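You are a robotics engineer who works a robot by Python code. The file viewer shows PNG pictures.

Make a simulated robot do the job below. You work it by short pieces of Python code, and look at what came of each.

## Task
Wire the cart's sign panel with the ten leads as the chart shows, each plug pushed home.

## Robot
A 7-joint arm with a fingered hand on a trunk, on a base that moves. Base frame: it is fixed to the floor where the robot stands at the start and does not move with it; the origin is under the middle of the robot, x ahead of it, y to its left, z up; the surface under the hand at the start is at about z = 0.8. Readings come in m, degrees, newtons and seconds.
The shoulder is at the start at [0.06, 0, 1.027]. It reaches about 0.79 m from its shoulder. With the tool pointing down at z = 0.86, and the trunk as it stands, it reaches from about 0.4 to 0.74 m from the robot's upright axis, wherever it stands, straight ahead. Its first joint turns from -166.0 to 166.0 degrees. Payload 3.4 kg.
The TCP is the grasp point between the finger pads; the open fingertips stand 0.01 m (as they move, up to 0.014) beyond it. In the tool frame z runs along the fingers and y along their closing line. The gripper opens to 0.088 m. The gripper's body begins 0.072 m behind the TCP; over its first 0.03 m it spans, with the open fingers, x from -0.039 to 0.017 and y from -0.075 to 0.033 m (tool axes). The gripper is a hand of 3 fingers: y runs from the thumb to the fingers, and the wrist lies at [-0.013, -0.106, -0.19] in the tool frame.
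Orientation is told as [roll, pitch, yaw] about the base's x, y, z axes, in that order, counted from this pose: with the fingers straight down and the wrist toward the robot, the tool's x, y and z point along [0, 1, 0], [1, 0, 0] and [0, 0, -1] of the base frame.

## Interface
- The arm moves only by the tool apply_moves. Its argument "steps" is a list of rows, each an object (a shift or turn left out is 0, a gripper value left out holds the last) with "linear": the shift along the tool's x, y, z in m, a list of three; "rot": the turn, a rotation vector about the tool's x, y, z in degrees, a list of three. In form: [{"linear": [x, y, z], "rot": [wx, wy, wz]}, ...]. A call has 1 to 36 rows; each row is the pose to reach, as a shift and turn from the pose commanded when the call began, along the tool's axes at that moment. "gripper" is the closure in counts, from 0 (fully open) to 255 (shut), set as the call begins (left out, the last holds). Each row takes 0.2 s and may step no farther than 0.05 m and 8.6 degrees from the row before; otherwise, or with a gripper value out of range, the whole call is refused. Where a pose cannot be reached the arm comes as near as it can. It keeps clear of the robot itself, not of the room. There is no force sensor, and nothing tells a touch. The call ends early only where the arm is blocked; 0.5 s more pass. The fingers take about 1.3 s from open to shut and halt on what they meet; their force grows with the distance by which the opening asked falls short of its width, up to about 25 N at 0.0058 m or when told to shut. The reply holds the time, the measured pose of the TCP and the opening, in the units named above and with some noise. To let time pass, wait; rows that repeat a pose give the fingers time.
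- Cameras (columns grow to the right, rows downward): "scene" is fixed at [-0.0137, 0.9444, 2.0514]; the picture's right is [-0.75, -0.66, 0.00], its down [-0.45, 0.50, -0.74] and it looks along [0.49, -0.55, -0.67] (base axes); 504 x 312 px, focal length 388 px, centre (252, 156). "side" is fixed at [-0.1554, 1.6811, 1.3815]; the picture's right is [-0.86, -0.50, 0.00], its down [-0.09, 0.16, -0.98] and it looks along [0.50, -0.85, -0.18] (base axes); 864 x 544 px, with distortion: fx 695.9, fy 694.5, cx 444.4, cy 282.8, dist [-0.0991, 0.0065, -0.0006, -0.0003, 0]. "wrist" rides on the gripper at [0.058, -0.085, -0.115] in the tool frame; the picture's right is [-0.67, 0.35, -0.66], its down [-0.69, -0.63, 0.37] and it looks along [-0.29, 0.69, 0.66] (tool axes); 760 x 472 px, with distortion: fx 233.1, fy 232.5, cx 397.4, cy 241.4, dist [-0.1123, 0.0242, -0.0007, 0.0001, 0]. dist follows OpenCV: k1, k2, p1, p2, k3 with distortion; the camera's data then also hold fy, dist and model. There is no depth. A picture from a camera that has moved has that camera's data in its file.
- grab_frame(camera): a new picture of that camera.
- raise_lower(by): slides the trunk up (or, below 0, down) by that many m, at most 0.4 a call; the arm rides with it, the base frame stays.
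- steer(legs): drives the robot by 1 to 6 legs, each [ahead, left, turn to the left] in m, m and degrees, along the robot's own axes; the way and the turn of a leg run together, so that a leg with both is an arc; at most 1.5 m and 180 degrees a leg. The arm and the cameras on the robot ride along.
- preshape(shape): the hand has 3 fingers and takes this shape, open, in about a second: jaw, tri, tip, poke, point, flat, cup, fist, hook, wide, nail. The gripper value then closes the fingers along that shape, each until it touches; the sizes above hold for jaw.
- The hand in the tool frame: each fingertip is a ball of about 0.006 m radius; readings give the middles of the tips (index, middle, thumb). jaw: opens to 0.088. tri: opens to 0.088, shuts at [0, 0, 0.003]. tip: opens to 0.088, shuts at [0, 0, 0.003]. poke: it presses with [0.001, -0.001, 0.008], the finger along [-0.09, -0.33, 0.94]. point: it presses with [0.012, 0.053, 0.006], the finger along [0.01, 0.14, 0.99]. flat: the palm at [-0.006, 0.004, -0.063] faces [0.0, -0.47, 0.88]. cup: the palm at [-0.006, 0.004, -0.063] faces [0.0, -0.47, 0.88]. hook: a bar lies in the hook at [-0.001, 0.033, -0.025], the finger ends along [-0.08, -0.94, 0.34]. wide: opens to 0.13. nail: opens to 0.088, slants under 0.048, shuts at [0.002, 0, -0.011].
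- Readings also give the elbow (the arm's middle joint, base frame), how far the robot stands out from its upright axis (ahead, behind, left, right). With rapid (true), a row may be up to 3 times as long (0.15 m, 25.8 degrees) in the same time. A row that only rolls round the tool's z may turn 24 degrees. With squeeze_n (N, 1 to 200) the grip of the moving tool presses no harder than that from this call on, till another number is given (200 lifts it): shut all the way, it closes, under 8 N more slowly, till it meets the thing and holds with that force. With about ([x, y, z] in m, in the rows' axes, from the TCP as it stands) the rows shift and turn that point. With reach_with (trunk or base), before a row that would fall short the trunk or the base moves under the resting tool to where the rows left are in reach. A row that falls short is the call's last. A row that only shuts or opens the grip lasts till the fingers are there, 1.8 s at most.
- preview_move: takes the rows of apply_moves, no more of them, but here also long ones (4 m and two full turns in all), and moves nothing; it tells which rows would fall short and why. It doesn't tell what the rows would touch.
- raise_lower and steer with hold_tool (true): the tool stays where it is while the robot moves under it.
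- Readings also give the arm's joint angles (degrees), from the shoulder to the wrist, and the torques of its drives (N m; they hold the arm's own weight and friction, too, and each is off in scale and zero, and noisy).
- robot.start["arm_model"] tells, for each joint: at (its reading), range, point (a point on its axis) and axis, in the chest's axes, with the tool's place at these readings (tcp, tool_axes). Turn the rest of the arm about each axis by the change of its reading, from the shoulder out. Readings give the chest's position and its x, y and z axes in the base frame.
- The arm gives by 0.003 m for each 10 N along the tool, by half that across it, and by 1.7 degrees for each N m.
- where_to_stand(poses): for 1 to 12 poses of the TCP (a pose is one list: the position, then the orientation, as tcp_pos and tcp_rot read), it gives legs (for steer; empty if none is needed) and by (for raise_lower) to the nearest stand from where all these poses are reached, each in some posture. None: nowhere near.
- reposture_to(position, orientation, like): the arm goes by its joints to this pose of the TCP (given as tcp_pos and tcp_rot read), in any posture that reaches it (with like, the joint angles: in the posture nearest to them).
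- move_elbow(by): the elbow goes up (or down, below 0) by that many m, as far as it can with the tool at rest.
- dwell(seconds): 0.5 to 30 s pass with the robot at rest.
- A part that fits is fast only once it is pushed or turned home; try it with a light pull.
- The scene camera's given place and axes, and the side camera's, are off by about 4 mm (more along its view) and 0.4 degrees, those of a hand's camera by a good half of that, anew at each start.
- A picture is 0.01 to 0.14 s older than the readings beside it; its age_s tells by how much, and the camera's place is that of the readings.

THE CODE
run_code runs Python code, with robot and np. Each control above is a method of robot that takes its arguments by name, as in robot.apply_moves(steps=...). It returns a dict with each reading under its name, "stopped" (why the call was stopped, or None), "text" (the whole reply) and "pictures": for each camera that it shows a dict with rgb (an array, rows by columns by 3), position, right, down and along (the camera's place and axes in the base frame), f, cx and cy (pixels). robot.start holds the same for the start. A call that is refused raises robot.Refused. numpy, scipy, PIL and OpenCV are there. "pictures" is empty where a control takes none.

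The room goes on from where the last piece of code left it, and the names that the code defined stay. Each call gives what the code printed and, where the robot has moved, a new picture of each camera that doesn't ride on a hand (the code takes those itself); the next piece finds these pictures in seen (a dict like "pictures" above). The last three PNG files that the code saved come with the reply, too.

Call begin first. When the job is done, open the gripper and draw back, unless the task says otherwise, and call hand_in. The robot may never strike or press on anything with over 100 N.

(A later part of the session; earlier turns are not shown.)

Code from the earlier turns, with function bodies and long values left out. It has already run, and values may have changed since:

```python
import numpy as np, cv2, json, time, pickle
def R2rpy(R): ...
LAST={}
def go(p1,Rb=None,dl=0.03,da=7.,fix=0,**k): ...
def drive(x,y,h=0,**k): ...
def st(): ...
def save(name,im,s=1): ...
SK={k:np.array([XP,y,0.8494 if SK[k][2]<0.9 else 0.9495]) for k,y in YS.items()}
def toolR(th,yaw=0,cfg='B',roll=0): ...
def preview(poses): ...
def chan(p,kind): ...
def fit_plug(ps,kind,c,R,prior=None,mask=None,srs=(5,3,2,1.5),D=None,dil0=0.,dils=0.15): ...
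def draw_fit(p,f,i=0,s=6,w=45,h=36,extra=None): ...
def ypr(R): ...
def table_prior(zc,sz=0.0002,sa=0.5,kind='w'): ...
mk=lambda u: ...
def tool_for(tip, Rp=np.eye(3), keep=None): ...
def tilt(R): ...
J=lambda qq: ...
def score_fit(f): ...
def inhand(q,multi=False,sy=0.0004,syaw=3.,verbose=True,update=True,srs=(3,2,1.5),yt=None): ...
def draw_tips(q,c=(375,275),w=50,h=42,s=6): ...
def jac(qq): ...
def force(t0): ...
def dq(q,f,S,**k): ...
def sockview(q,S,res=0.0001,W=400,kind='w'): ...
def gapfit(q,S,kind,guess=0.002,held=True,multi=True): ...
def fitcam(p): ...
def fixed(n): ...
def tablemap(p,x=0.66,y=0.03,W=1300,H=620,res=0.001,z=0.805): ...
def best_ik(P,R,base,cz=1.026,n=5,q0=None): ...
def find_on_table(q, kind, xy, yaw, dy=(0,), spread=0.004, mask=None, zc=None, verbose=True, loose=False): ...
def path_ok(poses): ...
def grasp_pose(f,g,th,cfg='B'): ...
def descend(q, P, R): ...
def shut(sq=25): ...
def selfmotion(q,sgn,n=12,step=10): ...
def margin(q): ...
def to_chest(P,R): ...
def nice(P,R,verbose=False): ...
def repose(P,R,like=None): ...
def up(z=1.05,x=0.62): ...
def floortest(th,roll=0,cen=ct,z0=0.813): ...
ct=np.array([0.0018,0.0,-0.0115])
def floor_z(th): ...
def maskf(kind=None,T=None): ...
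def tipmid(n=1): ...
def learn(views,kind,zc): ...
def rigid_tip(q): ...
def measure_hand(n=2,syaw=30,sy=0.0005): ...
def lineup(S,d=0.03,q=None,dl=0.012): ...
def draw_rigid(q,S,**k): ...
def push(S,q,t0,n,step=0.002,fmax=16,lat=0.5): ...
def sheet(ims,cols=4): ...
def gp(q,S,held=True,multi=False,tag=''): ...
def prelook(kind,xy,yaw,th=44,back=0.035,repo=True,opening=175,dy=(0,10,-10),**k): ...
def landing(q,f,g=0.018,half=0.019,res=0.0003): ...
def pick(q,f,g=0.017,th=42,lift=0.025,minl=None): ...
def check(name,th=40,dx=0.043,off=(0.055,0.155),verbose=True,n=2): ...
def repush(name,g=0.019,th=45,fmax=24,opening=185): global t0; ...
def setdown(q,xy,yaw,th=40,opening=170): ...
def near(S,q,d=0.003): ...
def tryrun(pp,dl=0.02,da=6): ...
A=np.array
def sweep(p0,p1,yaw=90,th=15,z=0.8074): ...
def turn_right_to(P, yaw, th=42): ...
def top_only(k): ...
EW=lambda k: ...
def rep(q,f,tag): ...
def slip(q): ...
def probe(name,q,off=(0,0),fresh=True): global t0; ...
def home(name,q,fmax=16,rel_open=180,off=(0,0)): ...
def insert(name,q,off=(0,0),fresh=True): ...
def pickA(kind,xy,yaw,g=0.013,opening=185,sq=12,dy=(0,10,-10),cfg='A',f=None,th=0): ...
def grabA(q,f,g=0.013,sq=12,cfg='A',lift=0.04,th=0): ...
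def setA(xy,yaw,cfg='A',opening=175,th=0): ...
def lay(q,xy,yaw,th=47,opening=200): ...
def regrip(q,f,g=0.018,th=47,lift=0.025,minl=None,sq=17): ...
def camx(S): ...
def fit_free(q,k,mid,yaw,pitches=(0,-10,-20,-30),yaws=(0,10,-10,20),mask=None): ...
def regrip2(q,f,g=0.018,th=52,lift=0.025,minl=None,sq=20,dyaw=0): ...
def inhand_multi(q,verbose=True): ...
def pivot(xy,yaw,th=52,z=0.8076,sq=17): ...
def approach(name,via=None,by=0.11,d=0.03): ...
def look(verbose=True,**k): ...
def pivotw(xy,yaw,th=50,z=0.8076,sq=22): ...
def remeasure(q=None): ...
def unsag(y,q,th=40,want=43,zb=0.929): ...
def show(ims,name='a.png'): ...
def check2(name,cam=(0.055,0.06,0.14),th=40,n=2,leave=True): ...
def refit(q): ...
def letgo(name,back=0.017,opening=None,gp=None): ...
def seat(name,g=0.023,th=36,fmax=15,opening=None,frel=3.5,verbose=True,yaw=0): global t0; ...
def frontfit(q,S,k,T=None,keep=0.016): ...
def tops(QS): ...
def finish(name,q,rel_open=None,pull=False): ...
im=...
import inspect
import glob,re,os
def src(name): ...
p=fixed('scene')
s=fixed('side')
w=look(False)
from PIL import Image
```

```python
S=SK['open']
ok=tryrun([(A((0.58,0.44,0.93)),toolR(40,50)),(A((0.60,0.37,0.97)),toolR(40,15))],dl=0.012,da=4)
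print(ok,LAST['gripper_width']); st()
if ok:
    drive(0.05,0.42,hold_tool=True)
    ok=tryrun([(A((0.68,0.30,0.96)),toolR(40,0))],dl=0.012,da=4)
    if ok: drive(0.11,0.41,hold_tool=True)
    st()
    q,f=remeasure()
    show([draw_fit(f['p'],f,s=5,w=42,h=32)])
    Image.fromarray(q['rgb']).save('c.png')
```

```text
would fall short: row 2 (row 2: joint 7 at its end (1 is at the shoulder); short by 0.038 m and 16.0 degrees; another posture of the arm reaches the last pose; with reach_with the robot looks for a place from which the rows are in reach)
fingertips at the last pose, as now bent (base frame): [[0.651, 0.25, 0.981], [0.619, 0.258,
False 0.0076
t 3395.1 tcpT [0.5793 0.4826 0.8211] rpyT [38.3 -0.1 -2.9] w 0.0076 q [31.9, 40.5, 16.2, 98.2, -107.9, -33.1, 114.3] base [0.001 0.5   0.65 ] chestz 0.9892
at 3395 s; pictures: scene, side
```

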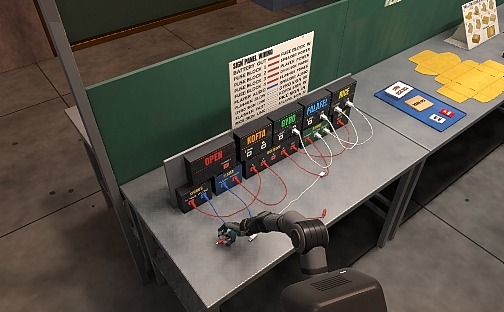

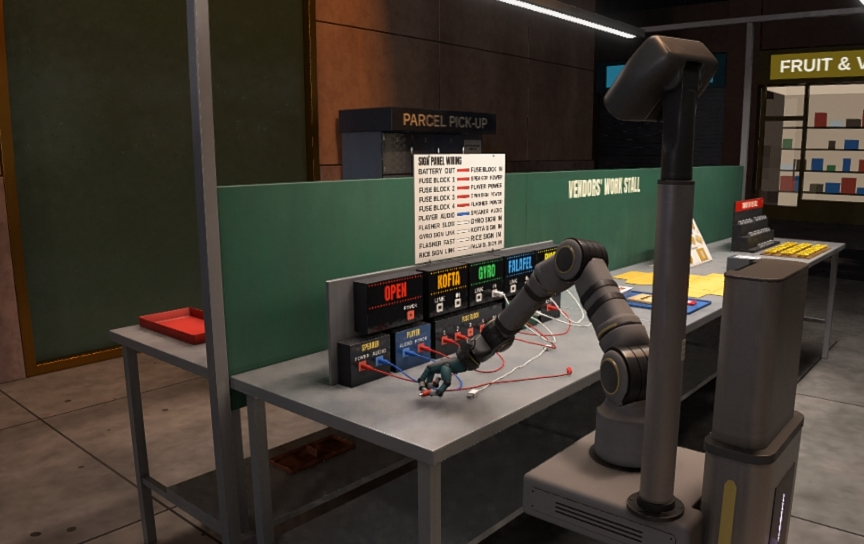

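```python
print(robot.start['arm_model'])
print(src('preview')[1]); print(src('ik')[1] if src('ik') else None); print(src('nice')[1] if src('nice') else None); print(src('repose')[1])
for pp in [
 [(A((0.60,0.46,0.90)),toolR(40,60)),(A((0.66,0.40,0.93)),toolR(40,25)),(A((0.68,0.36,0.95)),toolR(40,0))],
 [(A((0.62,0.48,0.88)),toolR(40,60)),(A((0.68,0.44,0.92)),toolR(40,25)),(A((0.68,0.38,0.95)),toolR(40,0))],
 [(A((0.58,0.46,0.88)),toolR(40,50)),(A((0.62,0.42,0.90)),toolR(40,15)),(A((0.66,0.38,0.95)),toolR(40,0))],
 ]:
    print(preview(pp)[:260]); print()
```

```text
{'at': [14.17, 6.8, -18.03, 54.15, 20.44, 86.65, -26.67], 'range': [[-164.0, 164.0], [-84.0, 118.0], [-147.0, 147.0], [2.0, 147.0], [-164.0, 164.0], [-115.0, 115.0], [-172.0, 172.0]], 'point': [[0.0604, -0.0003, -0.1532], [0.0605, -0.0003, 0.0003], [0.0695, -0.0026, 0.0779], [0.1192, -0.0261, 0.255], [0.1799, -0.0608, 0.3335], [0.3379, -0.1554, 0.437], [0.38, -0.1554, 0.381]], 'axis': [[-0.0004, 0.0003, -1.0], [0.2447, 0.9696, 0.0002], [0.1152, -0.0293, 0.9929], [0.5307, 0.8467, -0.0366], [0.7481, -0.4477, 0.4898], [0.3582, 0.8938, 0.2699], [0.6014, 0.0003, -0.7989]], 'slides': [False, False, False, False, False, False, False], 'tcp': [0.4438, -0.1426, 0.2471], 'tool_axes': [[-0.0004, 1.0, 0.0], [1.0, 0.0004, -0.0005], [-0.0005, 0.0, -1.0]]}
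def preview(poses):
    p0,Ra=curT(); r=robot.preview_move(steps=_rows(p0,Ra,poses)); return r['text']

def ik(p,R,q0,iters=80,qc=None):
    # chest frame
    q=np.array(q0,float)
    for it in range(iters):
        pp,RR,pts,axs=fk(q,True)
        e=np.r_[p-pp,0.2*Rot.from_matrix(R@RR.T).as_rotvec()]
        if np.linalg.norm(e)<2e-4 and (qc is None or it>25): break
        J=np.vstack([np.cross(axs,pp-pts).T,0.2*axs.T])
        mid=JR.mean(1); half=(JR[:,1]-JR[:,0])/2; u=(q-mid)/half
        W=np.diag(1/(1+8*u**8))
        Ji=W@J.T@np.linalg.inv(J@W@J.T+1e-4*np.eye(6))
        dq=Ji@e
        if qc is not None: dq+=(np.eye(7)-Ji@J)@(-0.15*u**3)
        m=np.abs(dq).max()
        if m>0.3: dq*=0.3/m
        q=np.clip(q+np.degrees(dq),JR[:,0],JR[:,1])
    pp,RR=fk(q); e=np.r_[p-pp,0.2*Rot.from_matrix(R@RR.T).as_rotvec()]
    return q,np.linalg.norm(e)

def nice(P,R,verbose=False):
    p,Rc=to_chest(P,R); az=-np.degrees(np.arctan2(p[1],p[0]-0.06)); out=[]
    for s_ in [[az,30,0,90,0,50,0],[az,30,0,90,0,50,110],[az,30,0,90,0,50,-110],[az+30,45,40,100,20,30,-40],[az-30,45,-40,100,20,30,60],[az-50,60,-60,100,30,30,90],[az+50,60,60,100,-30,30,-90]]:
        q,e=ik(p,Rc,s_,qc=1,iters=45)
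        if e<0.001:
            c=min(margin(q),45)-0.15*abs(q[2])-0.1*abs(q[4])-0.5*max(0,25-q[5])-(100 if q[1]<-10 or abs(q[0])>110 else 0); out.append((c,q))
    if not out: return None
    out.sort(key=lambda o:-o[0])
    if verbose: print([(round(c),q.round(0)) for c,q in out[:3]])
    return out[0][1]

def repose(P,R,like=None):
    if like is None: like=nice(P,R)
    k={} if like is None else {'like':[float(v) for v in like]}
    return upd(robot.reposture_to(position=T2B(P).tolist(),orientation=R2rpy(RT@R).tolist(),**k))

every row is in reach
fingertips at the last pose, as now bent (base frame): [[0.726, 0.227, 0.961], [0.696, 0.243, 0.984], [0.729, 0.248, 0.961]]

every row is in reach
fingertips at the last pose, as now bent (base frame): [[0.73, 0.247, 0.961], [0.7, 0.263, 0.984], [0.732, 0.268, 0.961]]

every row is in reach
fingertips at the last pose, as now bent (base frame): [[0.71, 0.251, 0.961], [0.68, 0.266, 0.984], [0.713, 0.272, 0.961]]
at 3395 s; pictures: scene, side
```

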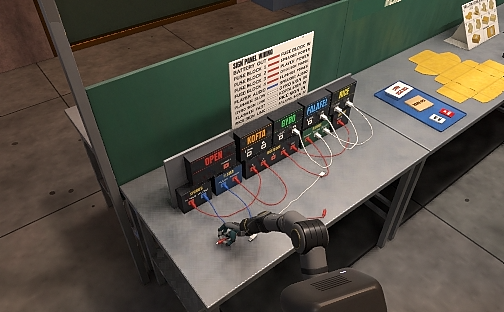

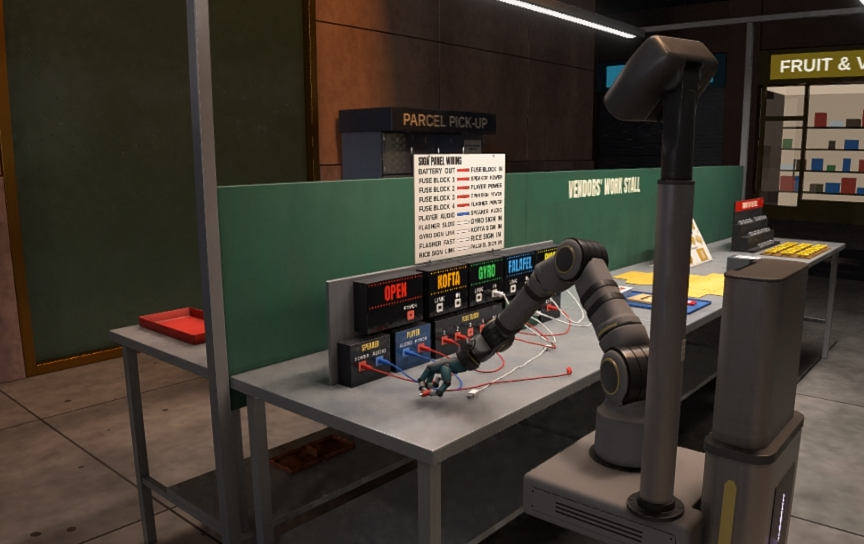

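```python
ok=tryrun([(A((0.58,0.46,0.88)),toolR(40,50)),(A((0.62,0.42,0.90)),toolR(40,15)),(A((0.66,0.38,0.95)),toolR(40,0))],dl=0.012,da=4)
print(ok,LAST['gripper_width']); st()
if ok:
    drive(0.05,0.43,hold_tool=True); st()
    ok=tryrun([(A((0.68,0.30,0.96)),toolR(40,0))],dl=0.012,da=4)
    if ok: drive(0.11,0.41,hold_tool=True)
    st()
    q,f=remeasure()
    show([draw_fit(f['p'],f,s=5,w=42,h=32)])
    Image.fromarray(q['rgb']).save('c.png')
```

```text
True 0.0069
t 3402.0 tcpT [0.6589 0.3811 0.9511] rpyT [ 39.8  -0.1 -90. ] w 0.0069 q [-41.2, 54.8, -70.0, 81.9, 21.3, 31.8, 92.8] base [0.001 0.5   0.65 ] chestz 0.9888
t 3404.5 tcpT [0.6584 0.3827 0.9511] rpyT [ 39.9  -0.2 -90.1] w 0.0069 q [-62.4, 54.0, -79.0, 96.2, 18.9, 32.6, 99.9] base [ 0.054  0.428 -0.35 ] chestz 0.9876
t 3409.5 tcpT [0.6814 0.3016 0.9606] rpyT [ 40.   -0.2 -89.6] w 0.0066 q [-61.3, 44.8, -81.4, 106.8, 17.2, 23.6, 90.9] base [0.108 0.411 0.15 ] chestz 0.9873
  t 3410 rpy [ 31.    0.  -87.5] cam 0.030 57 57 rms 0.09
at 3410 s; pictures: scene, side, a.png, c.png
```

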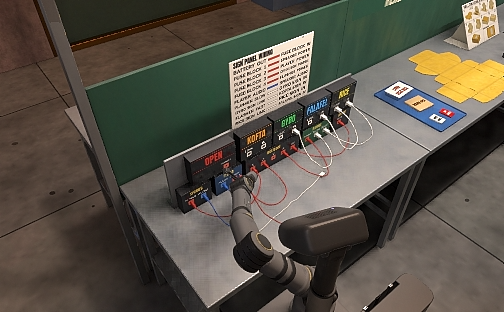

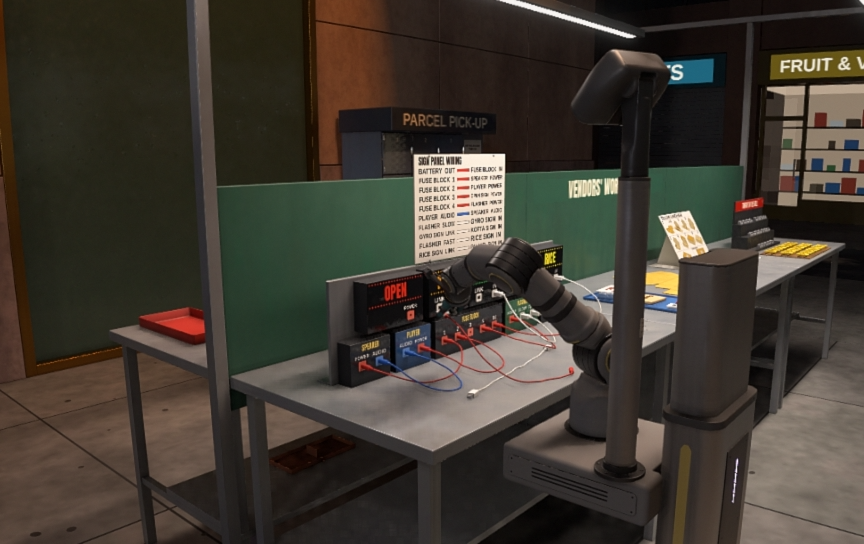

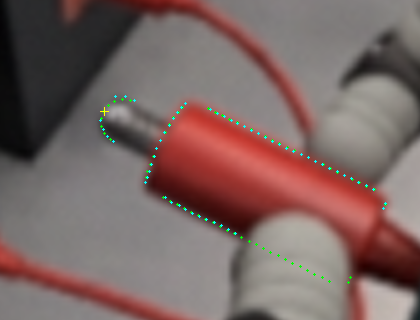

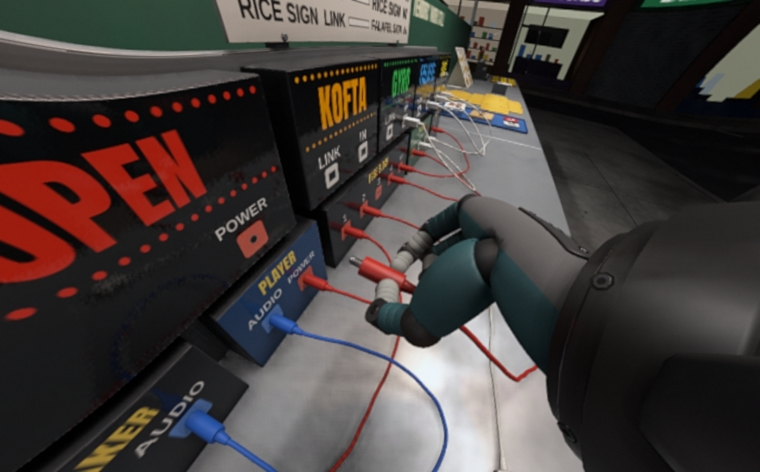

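```python
q,f=lineup(S,0.07,q); print('cam',camx(S),LAST['gripper_width'])
ims=[draw_fit(f['p'],f,s=5,w=42,h=32)]
if camx(S)>0.024:
    q,f=lineup(S,0.04,q); print('cam',camx(S),LAST['gripper_width'])
    ims+=[draw_fit(f['p'],f,s=5,w=42,h=32),sockview(q,S,W=320,kind='r')]
st(); show(ims); Image.fromarray(q['rgb']).save('c.png')
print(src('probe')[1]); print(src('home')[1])
```

```text
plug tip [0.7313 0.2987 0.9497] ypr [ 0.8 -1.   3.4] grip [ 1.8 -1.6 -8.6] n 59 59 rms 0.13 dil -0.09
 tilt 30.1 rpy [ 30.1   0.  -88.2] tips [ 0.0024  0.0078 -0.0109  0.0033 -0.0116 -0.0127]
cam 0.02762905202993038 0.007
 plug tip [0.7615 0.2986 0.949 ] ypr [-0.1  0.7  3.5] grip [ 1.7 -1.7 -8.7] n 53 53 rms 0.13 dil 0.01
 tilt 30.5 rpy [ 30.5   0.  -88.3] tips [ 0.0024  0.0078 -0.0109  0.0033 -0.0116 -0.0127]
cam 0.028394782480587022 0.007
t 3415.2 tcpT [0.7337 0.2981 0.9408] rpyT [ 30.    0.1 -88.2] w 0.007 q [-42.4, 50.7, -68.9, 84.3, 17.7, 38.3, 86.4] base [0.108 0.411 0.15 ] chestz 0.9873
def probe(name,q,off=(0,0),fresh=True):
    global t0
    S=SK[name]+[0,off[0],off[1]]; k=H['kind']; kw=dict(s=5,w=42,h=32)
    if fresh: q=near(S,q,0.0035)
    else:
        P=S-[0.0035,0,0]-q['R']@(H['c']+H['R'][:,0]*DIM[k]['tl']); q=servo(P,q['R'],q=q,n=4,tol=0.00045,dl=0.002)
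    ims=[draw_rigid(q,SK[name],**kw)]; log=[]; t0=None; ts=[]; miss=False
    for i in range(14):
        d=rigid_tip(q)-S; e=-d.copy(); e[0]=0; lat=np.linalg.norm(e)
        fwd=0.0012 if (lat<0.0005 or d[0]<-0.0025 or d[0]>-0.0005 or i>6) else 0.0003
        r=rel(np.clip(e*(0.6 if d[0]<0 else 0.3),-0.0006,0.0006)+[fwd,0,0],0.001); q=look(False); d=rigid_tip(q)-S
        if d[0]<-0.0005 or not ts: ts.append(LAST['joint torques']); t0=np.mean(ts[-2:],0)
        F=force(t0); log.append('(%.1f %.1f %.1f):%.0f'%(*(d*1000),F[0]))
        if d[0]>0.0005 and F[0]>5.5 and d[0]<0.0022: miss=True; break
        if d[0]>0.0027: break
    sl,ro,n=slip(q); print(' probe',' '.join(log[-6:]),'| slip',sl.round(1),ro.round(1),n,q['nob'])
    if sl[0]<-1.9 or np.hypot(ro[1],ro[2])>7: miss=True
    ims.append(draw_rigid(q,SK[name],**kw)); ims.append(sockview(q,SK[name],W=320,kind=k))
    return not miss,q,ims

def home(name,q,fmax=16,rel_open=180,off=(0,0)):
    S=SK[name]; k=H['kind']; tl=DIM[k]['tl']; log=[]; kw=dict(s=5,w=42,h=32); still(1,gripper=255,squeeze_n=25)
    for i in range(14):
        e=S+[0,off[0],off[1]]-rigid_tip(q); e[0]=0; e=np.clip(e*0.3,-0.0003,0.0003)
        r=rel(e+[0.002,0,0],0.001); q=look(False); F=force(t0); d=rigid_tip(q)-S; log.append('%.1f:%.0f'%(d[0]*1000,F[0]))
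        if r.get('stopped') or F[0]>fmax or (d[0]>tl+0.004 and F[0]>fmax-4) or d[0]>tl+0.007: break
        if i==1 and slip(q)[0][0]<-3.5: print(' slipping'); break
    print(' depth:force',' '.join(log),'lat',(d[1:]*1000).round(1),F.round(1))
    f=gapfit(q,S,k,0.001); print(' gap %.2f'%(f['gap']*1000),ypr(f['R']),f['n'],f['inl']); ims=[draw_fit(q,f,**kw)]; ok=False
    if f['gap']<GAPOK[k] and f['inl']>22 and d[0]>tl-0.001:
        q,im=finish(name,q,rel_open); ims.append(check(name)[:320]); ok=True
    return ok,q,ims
at 3415 s; pictures: scene, side, a.png, c.png
```

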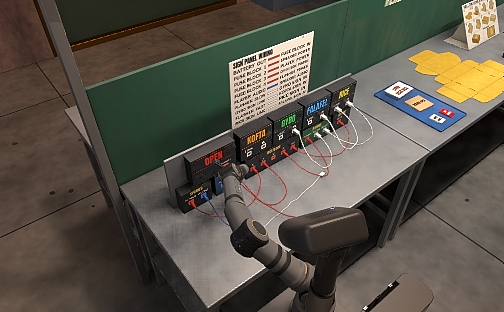

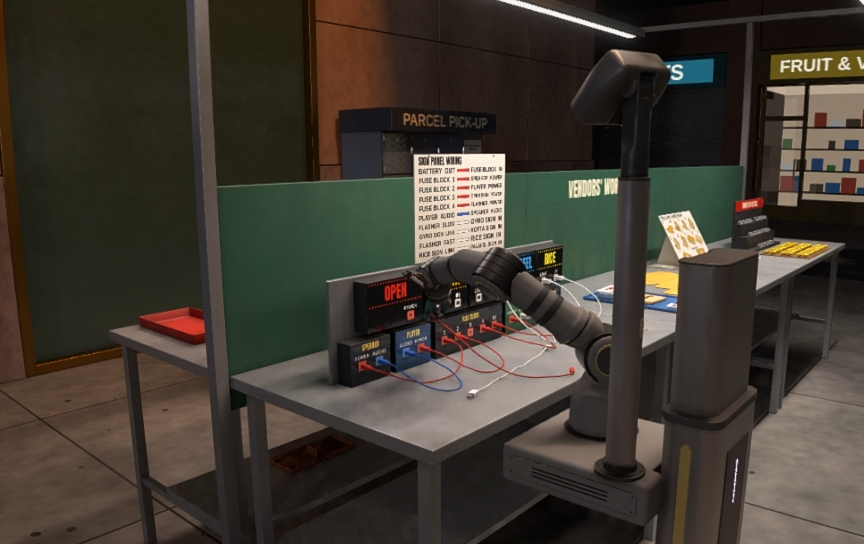

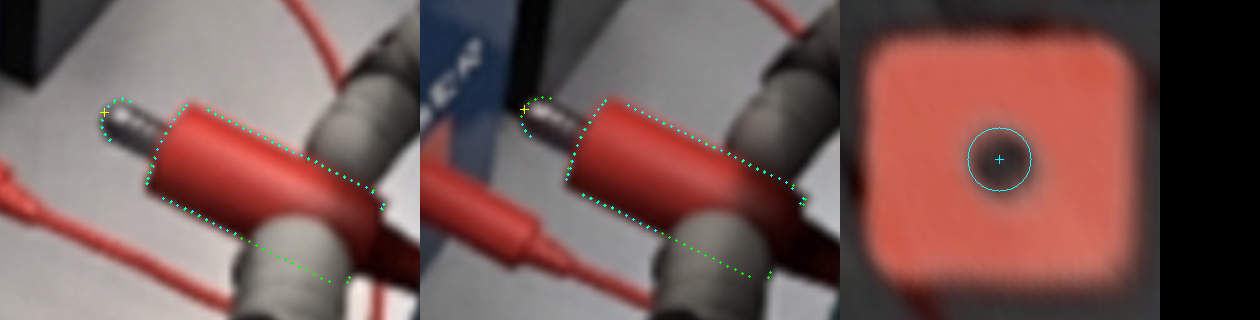

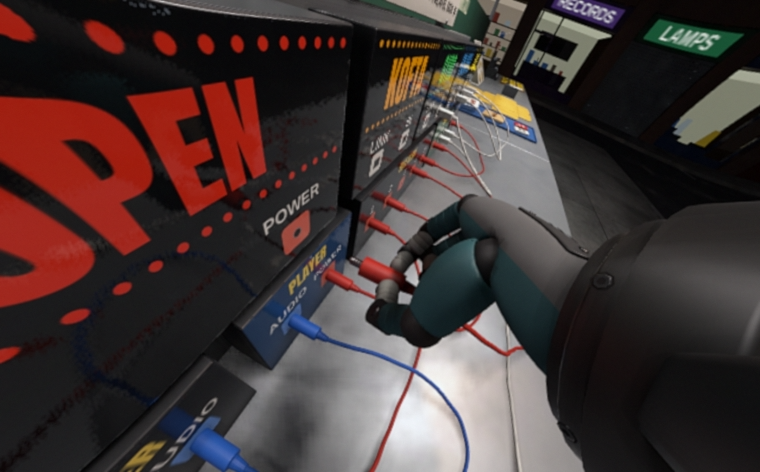

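```python
ok,q,ims=insert('open',q); st(); show(ims); Image.fromarray(q['rgb']).save('c.png')
```

```text
refit: side 0.22, along sight -0.43 52
 near [-4.3  0.3  0.8] ['open']
 probe (-2.3 0.9 -0.1):-0 (-2.2 0.9 -0.2):-0 (-0.7 0.2 0.3):0 (0.3 -0.1 -0.7):0 (1.2 -0.7 -0.4):2 (3.0 -0.4 0.5):3 | slip [-0.2 -0.3  0.2] [ 0.  -4.   2.2] 47 []
 depth:force 2.6:4 4.7:5 5.0:8 7.1:9 9.3:8 11.3:8 11.6:14 12.4:13 15.1:17 lat [1.5 0.7] [17.   1.2  0.6]
 gap -0.72 [-0.3  0.2  0. ] 35 32
 last push [17, 19] released: gap -0.91 [-2.7 -2.9  0.1] 34 33 []
open gap [0.82, -2.05] [-3.6 -2.4  0. ] 59 17 []
HOME
t 3460.1 tcpT [0.7574 0.236  0.9846] rpyT [ 40.5  -0.1 -89.8] w 0.0238 q [-33.0, 47.8, -66.6, 80.8, 19.5, 30.1, 85.3] base [0.108 0.411 0.15 ] chestz 0.9876
at 3460 s; pictures: scene, side, a.png, c.png
```

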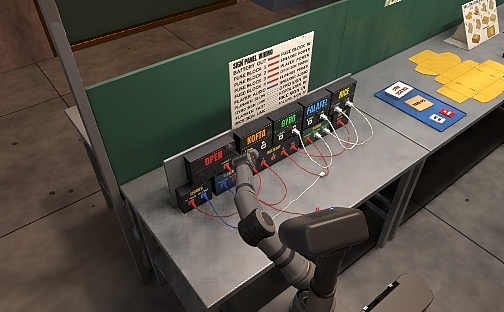

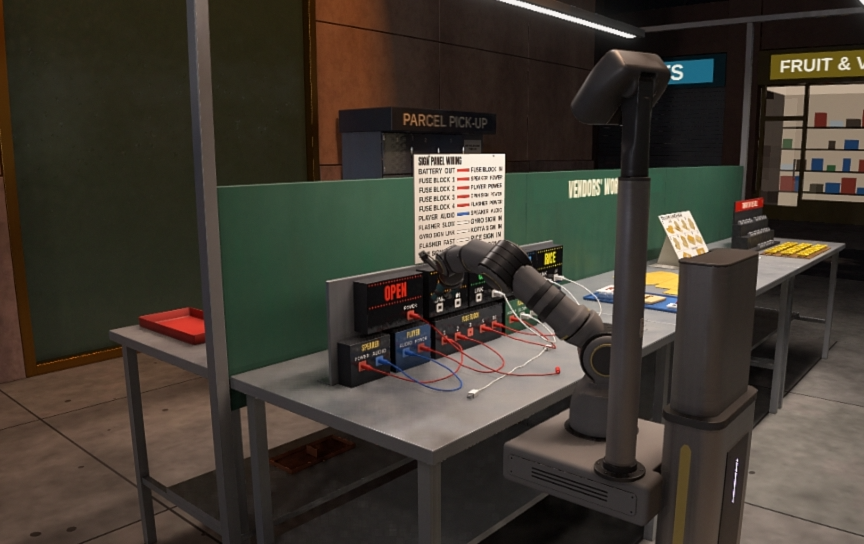

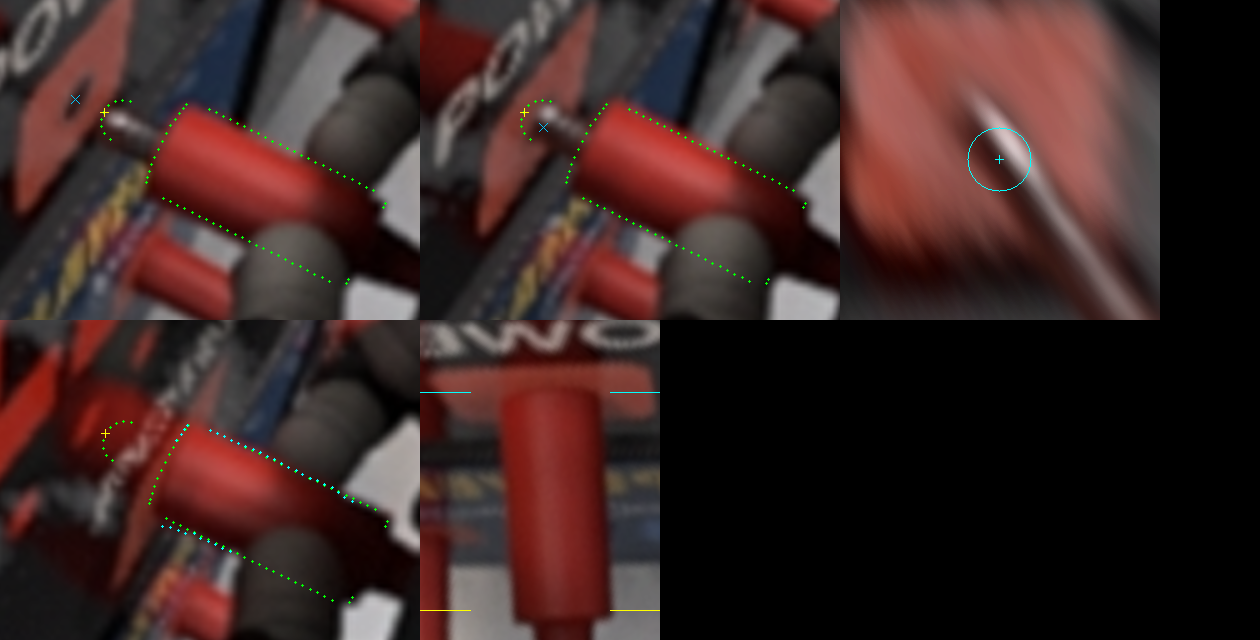

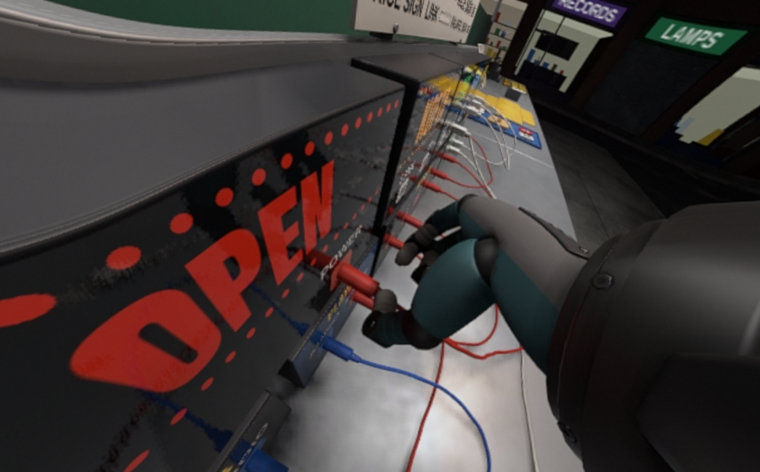

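```python
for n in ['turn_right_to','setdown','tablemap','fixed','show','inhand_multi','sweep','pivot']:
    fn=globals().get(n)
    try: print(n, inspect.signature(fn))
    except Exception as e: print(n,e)
go(A((0.66,0.25,1.0)),toolR(40,0))
drive(0.06,0.30,hold_tool=True)
ps=[]
for P in [(0.60,0.13,0.97),(0.56,0.02,0.97)]:
    if tryrun([(A(P),toolR(40,0))]):
        q=look(); ps.append(q)
st()
im=tablemap(ps,0.58,0.12,1000,620,0.0007) if True else None
save(im) if im is not None else None
Image.fromarray(ps[-1]['rgb']).save('c.png')
```

```text
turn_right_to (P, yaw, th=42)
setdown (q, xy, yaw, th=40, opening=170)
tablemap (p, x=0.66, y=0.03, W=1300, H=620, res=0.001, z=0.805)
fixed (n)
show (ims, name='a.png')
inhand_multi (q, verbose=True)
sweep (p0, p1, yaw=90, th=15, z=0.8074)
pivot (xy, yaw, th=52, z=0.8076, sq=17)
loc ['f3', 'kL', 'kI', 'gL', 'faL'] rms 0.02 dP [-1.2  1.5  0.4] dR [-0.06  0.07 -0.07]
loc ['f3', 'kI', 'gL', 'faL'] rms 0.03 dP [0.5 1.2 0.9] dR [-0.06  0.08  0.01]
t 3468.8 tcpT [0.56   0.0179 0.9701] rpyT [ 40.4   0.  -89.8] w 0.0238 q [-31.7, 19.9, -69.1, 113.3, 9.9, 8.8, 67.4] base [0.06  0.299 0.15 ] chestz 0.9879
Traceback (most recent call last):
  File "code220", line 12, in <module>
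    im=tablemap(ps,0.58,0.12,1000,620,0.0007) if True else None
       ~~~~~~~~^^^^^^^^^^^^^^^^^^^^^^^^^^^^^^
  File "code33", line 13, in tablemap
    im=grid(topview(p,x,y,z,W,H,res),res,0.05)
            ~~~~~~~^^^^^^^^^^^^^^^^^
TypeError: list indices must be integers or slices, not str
at 3469 s; pictures: scene, side
```

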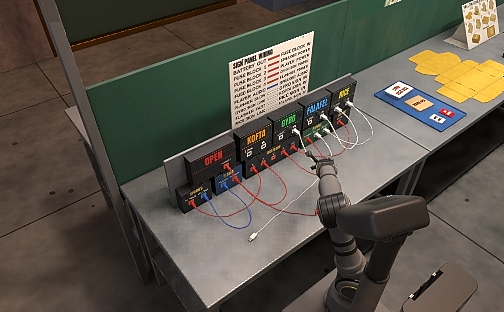

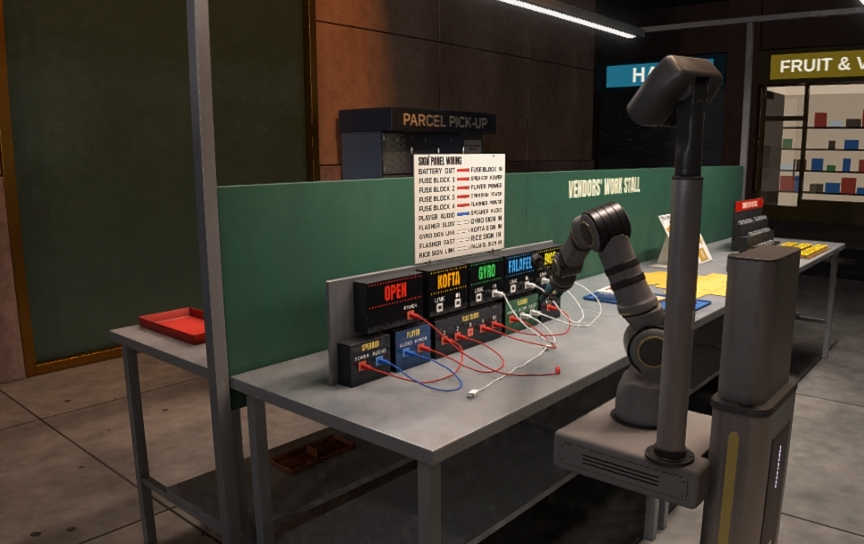

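```python
ims=[tablemap(p_,0.58,0.12,900,560,0.0007) for p_ in ps]
Image.fromarray(np.vstack(ims)).save('a.png')
Image.fromarray(np.hstack([ps[0]['rgb'],ps[1]['rgb']])).save('c.png')
```

```text
at 3469 s; pictures: a.png, c.png
```

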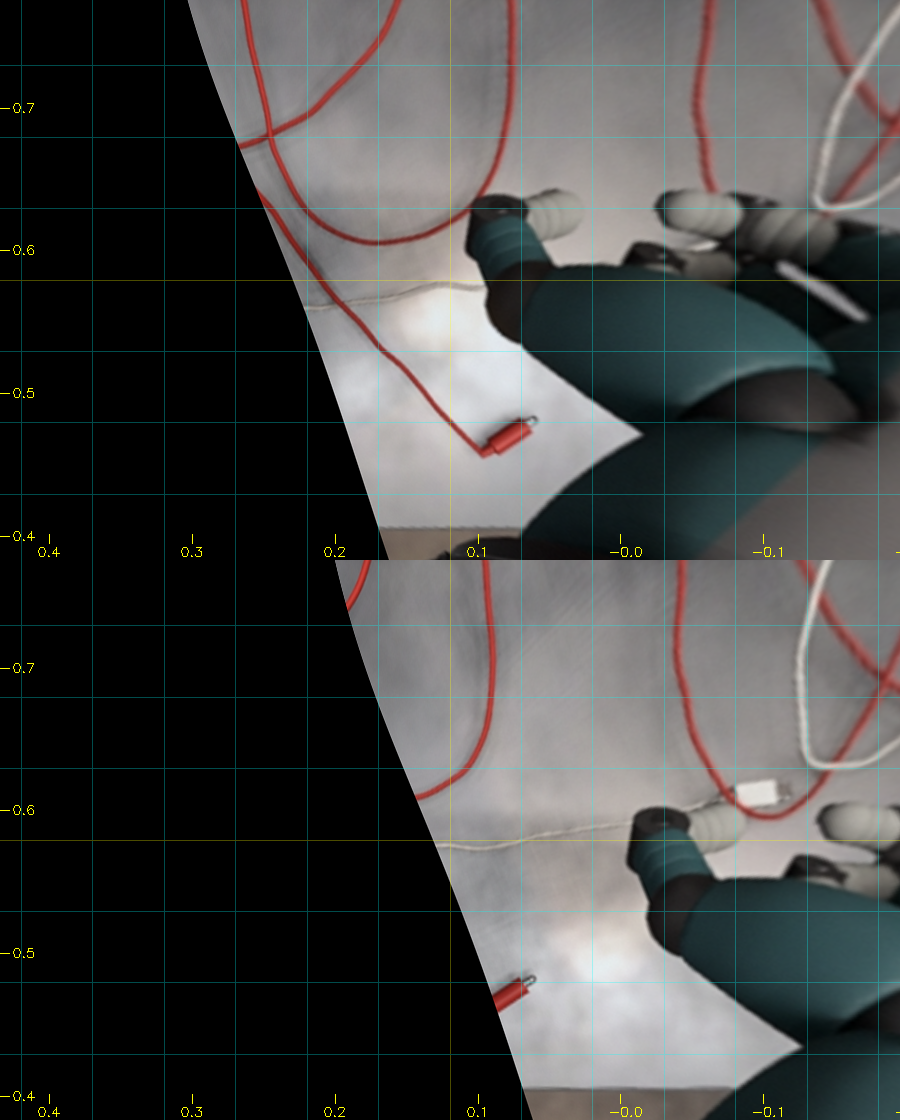

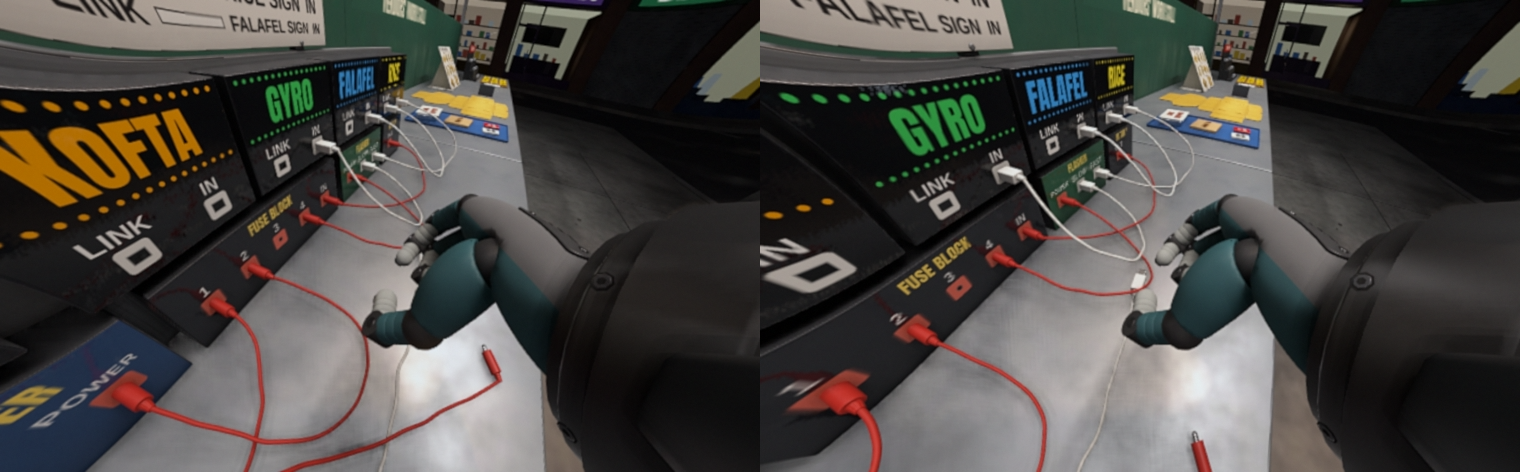

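```python
xy=(0.471,0.076); yaw=-55
import dis
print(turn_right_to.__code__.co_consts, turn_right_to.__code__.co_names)
R=toolR(38,yaw); P=A([xy[0],xy[1],0.807])-R@ct
print(P, nice(P,R,True))
print(preview([(A((0.53,0.06,0.94)),toolR(38,-30)),(P+[0,0,0.07],R),(P,R)])[:300])
```

```text
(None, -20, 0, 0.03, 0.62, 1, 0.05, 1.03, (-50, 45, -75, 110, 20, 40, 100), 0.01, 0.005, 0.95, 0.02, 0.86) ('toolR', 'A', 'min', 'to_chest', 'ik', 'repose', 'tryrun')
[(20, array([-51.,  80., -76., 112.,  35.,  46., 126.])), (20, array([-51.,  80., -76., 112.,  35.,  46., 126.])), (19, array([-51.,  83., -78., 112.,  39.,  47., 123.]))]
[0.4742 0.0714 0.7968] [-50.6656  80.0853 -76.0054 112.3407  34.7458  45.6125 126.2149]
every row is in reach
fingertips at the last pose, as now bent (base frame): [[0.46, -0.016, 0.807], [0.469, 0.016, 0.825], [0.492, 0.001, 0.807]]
at 3469 s; pictures: scene, side
```

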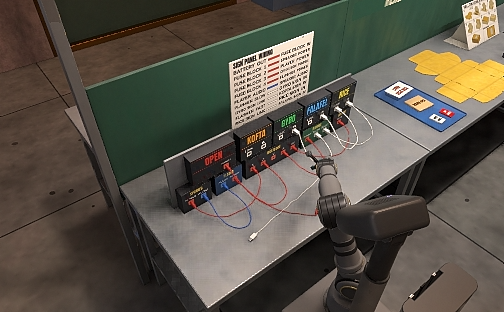

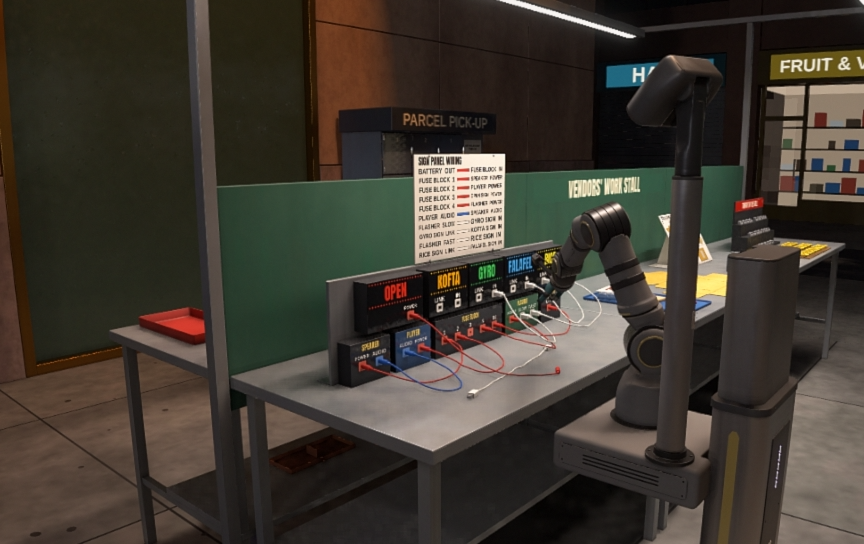

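```python
ok=tryrun([(A((0.53,0.06,0.94)),toolR(38,-30)),(P+[0.01,0.02,0.08],R)],dl=0.015); st(); print(ok, LAST['elbow'] if 'elbow' in LAST else LAST.keys())
q,f=prelook('r',xy,yaw,38,opening=188,repo=False)
print(f['mid'],f['yaw'],f['n'],f['inl'])
save(landing(q,f,0.0205,0.016)); Image.fromarray(q['rgb']).save('c.png')
```

```text
t 3472.2 tcpT [0.484  0.0925 0.8772] rpyT [  38.3   -0.2 -145.1] w 0.0238 q [-55.4, 71.7, -85.2, 111.1, 24.8, 54.3, 125.9] base [0.06  0.299 0.15 ] chestz 0.9879
True [0.3743, 0.4259, 1.0686]
loc [] rms 0.00 dP [0. 0. 0.] dR [0. 0. 0.]
t 3473.8 tcpT [0.4884 0.0869 0.824 ] rpyT [  37.8   -0.1 -144.8] w 0.0238 q [-51.8, 75.8, -78.0, 109.8, 28.6, 49.7, 128.8] base [0.06  0.299 0.15 ] chestz 0.9879
 on table: mid [0.4708 0.0778 0.8054] ypr [-57.   -0.3  -0. ] n 69 65 rms 0.19
[0.4708 0.0778 0.8054] -57.0 69 65
Traceback (most recent call last):
  File "code223", line 4, in <module>
    save(landing(q,f,0.0205,0.016)); Image.fromarray(q['rgb']).save('c.png')
    ~~~~^^^^^^^^^^^^^^^^^^^^^^^^^^^
TypeError: save() missing 1 required positional argument: 'im'
at 3474 s; pictures: scene, side
```

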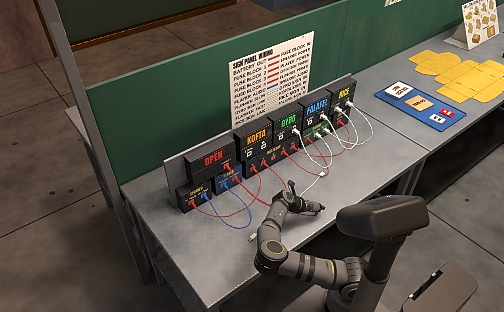

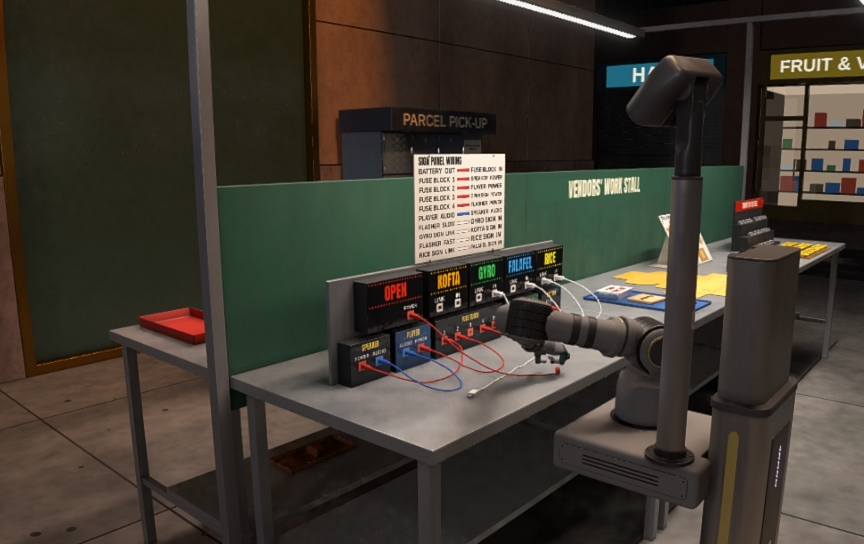

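```python
save('a.png',landing(q,f,0.0205,0.016)); Image.fromarray(q['rgb']).save('c.png')
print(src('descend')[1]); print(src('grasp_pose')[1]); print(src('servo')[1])
```

```text
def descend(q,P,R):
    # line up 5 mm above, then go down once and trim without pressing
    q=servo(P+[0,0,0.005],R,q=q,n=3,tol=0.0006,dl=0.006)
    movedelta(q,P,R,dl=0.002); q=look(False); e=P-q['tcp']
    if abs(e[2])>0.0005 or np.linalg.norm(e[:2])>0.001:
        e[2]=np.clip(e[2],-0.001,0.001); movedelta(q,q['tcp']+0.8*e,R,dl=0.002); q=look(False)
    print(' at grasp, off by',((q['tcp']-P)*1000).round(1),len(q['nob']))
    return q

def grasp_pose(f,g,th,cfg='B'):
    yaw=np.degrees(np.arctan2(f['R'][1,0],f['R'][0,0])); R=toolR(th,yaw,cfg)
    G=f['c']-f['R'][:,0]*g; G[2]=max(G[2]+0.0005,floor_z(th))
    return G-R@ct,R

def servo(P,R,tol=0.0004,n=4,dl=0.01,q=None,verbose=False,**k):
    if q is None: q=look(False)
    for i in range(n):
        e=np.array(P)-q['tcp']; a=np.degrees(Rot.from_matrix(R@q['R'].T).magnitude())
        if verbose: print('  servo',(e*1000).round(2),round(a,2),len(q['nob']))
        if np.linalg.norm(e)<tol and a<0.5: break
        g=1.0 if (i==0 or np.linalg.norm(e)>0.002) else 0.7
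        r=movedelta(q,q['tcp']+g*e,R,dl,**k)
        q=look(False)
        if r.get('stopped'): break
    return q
at 3474 s; pictures: a.png, c.png
```

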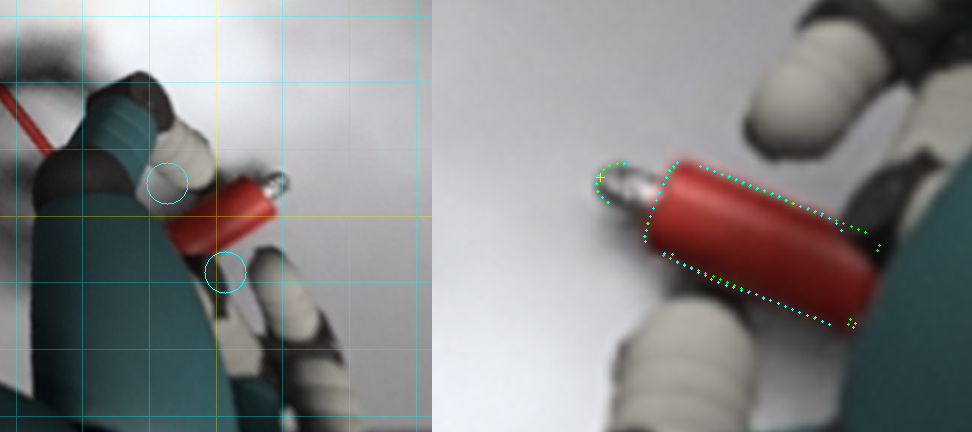

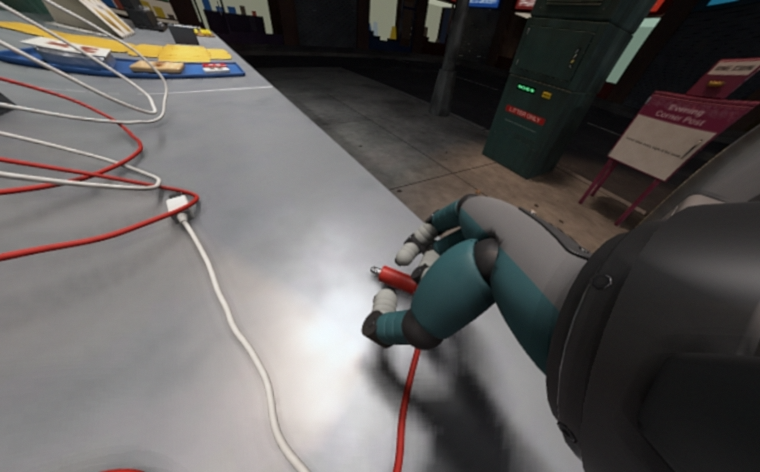

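```python
q,f,ims=pick(q,f,g=0.0205,th=38); st(); show(ims); Image.fromarray(q['rgb']).save('c.png')
print('needed rpy',R2rpy(tool_for(SK['f3'])[1]).round(1),'cam',camx(SK['f3']))
```

```text
at grasp, off by [-0.3  0.1  0.5] 0
 on table: mid [0.4728 0.0777 0.8054] ypr [-61.7   0.9  -0.1] n 65 64 rms 0.15
 plug tip [0.4806 0.0551 0.828 ] ypr [-63.6  -0.1  -0.1] grip [ 1.3  0.  -9.5] n 59 59 rms 0.11 dil -0.13
 width 0.0077 tips [  3.    9.9  -9.5   2.1 -10.7 -12.4] pinch in plug frame [-20.5   0.4   1.9]
t 3486.3 tcpT [0.4689 0.0777 0.821 ] rpyT [  37.9   -0.3 -147.2] w 0.0077 q [-51.9, 75.9, -77.8, 112.7, 29.0, 48.8, 129.2] base [0.06  0.299 0.15 ] chestz 0.9879
needed rpy [ 37.8   0.  -83.6] cam 0.05007162604725934
at 3486 s; pictures: scene, side, a.png, c.png
```

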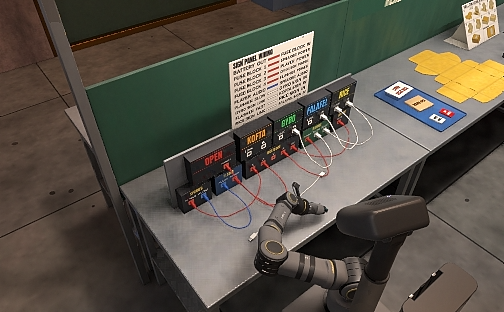

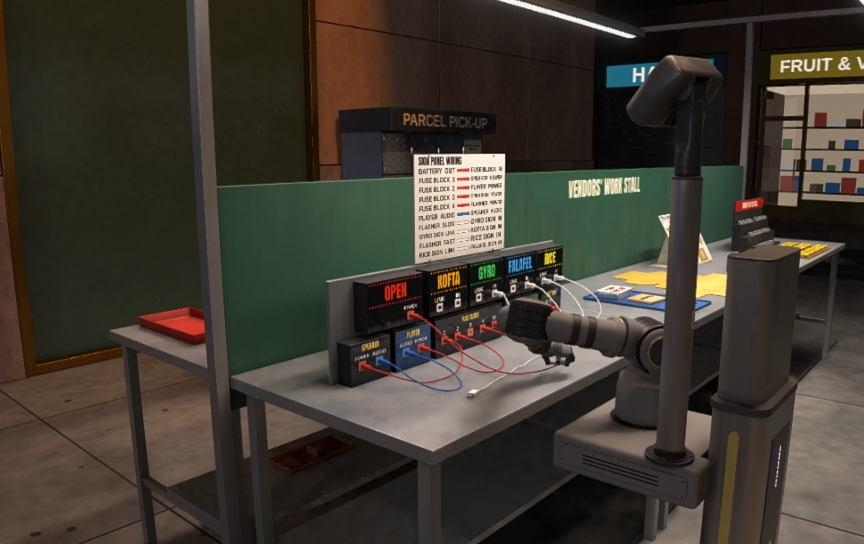

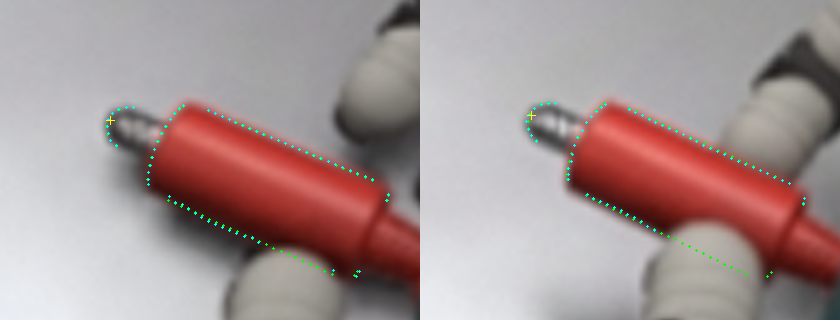

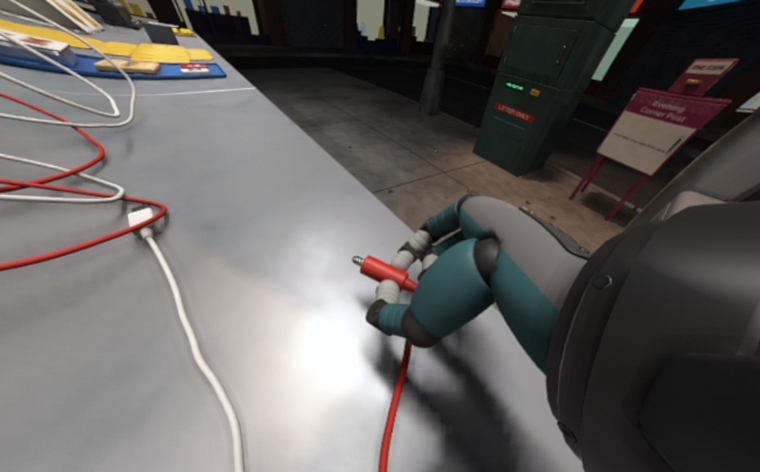

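```python
S=SK['f3']
ok=tryrun([(A((0.53,0.085,0.845)),toolR(39,-40)),(A((0.61,0.055,0.86)),toolR(40,-8))],dl=0.012,da=4)
print(ok,LAST['gripper_width']); st()
q,f=remeasure(); ims=[draw_fit(f['p'],f,s=5,w=42,h=32)]
if ok and LAST['gripper_width']>0.004:
    drive(0.09,0.19,hold_tool=True)
    q,i2=approach('f3'); 
    if i2: ims+=i2
show(ims); Image.fromarray(q['rgb']).save('c.png')
```

```text
True 0.0075
t 3490.2 tcpT [0.6107 0.0549 0.8611] rpyT [ 40.2  -0.1 -97.8] w 0.0075 q [-31.8, 48.7, -61.7, 107.9, 20.7, 5.6, 87.7] base [0.06  0.299 0.15 ] chestz 0.9879
  t 3490 rpy [ 38.    0.  -85.1] cam 0.048 59 58 rms 0.15
 cam clearance 0.047
 plug tip [0.7722 0.0381 0.8486] ypr [-0.6  1.1  3.9] grip [ 1.5 -0.3 -9.5] n 59 58 rms 0.12 dil -0.02
 tilt 38.9 rpy [ 38.9   0.  -85.4] tips [ 0.003   0.0099 -0.0095  0.0021 -0.0107 -0.0124]
t 3500.6 tcpT [0.7455 0.0382 0.8413] rpyT [ 38.    0.3 -86.2] w 0.0075 q [-40.7, 58.8, -60.6, 94.3, 25.1, 14.5, 89.9] base [0.115 0.155 0.15 ] chestz 0.9878
 cam clearance 0.050
at 3501 s; pictures: scene, side, a.png, c.png
```

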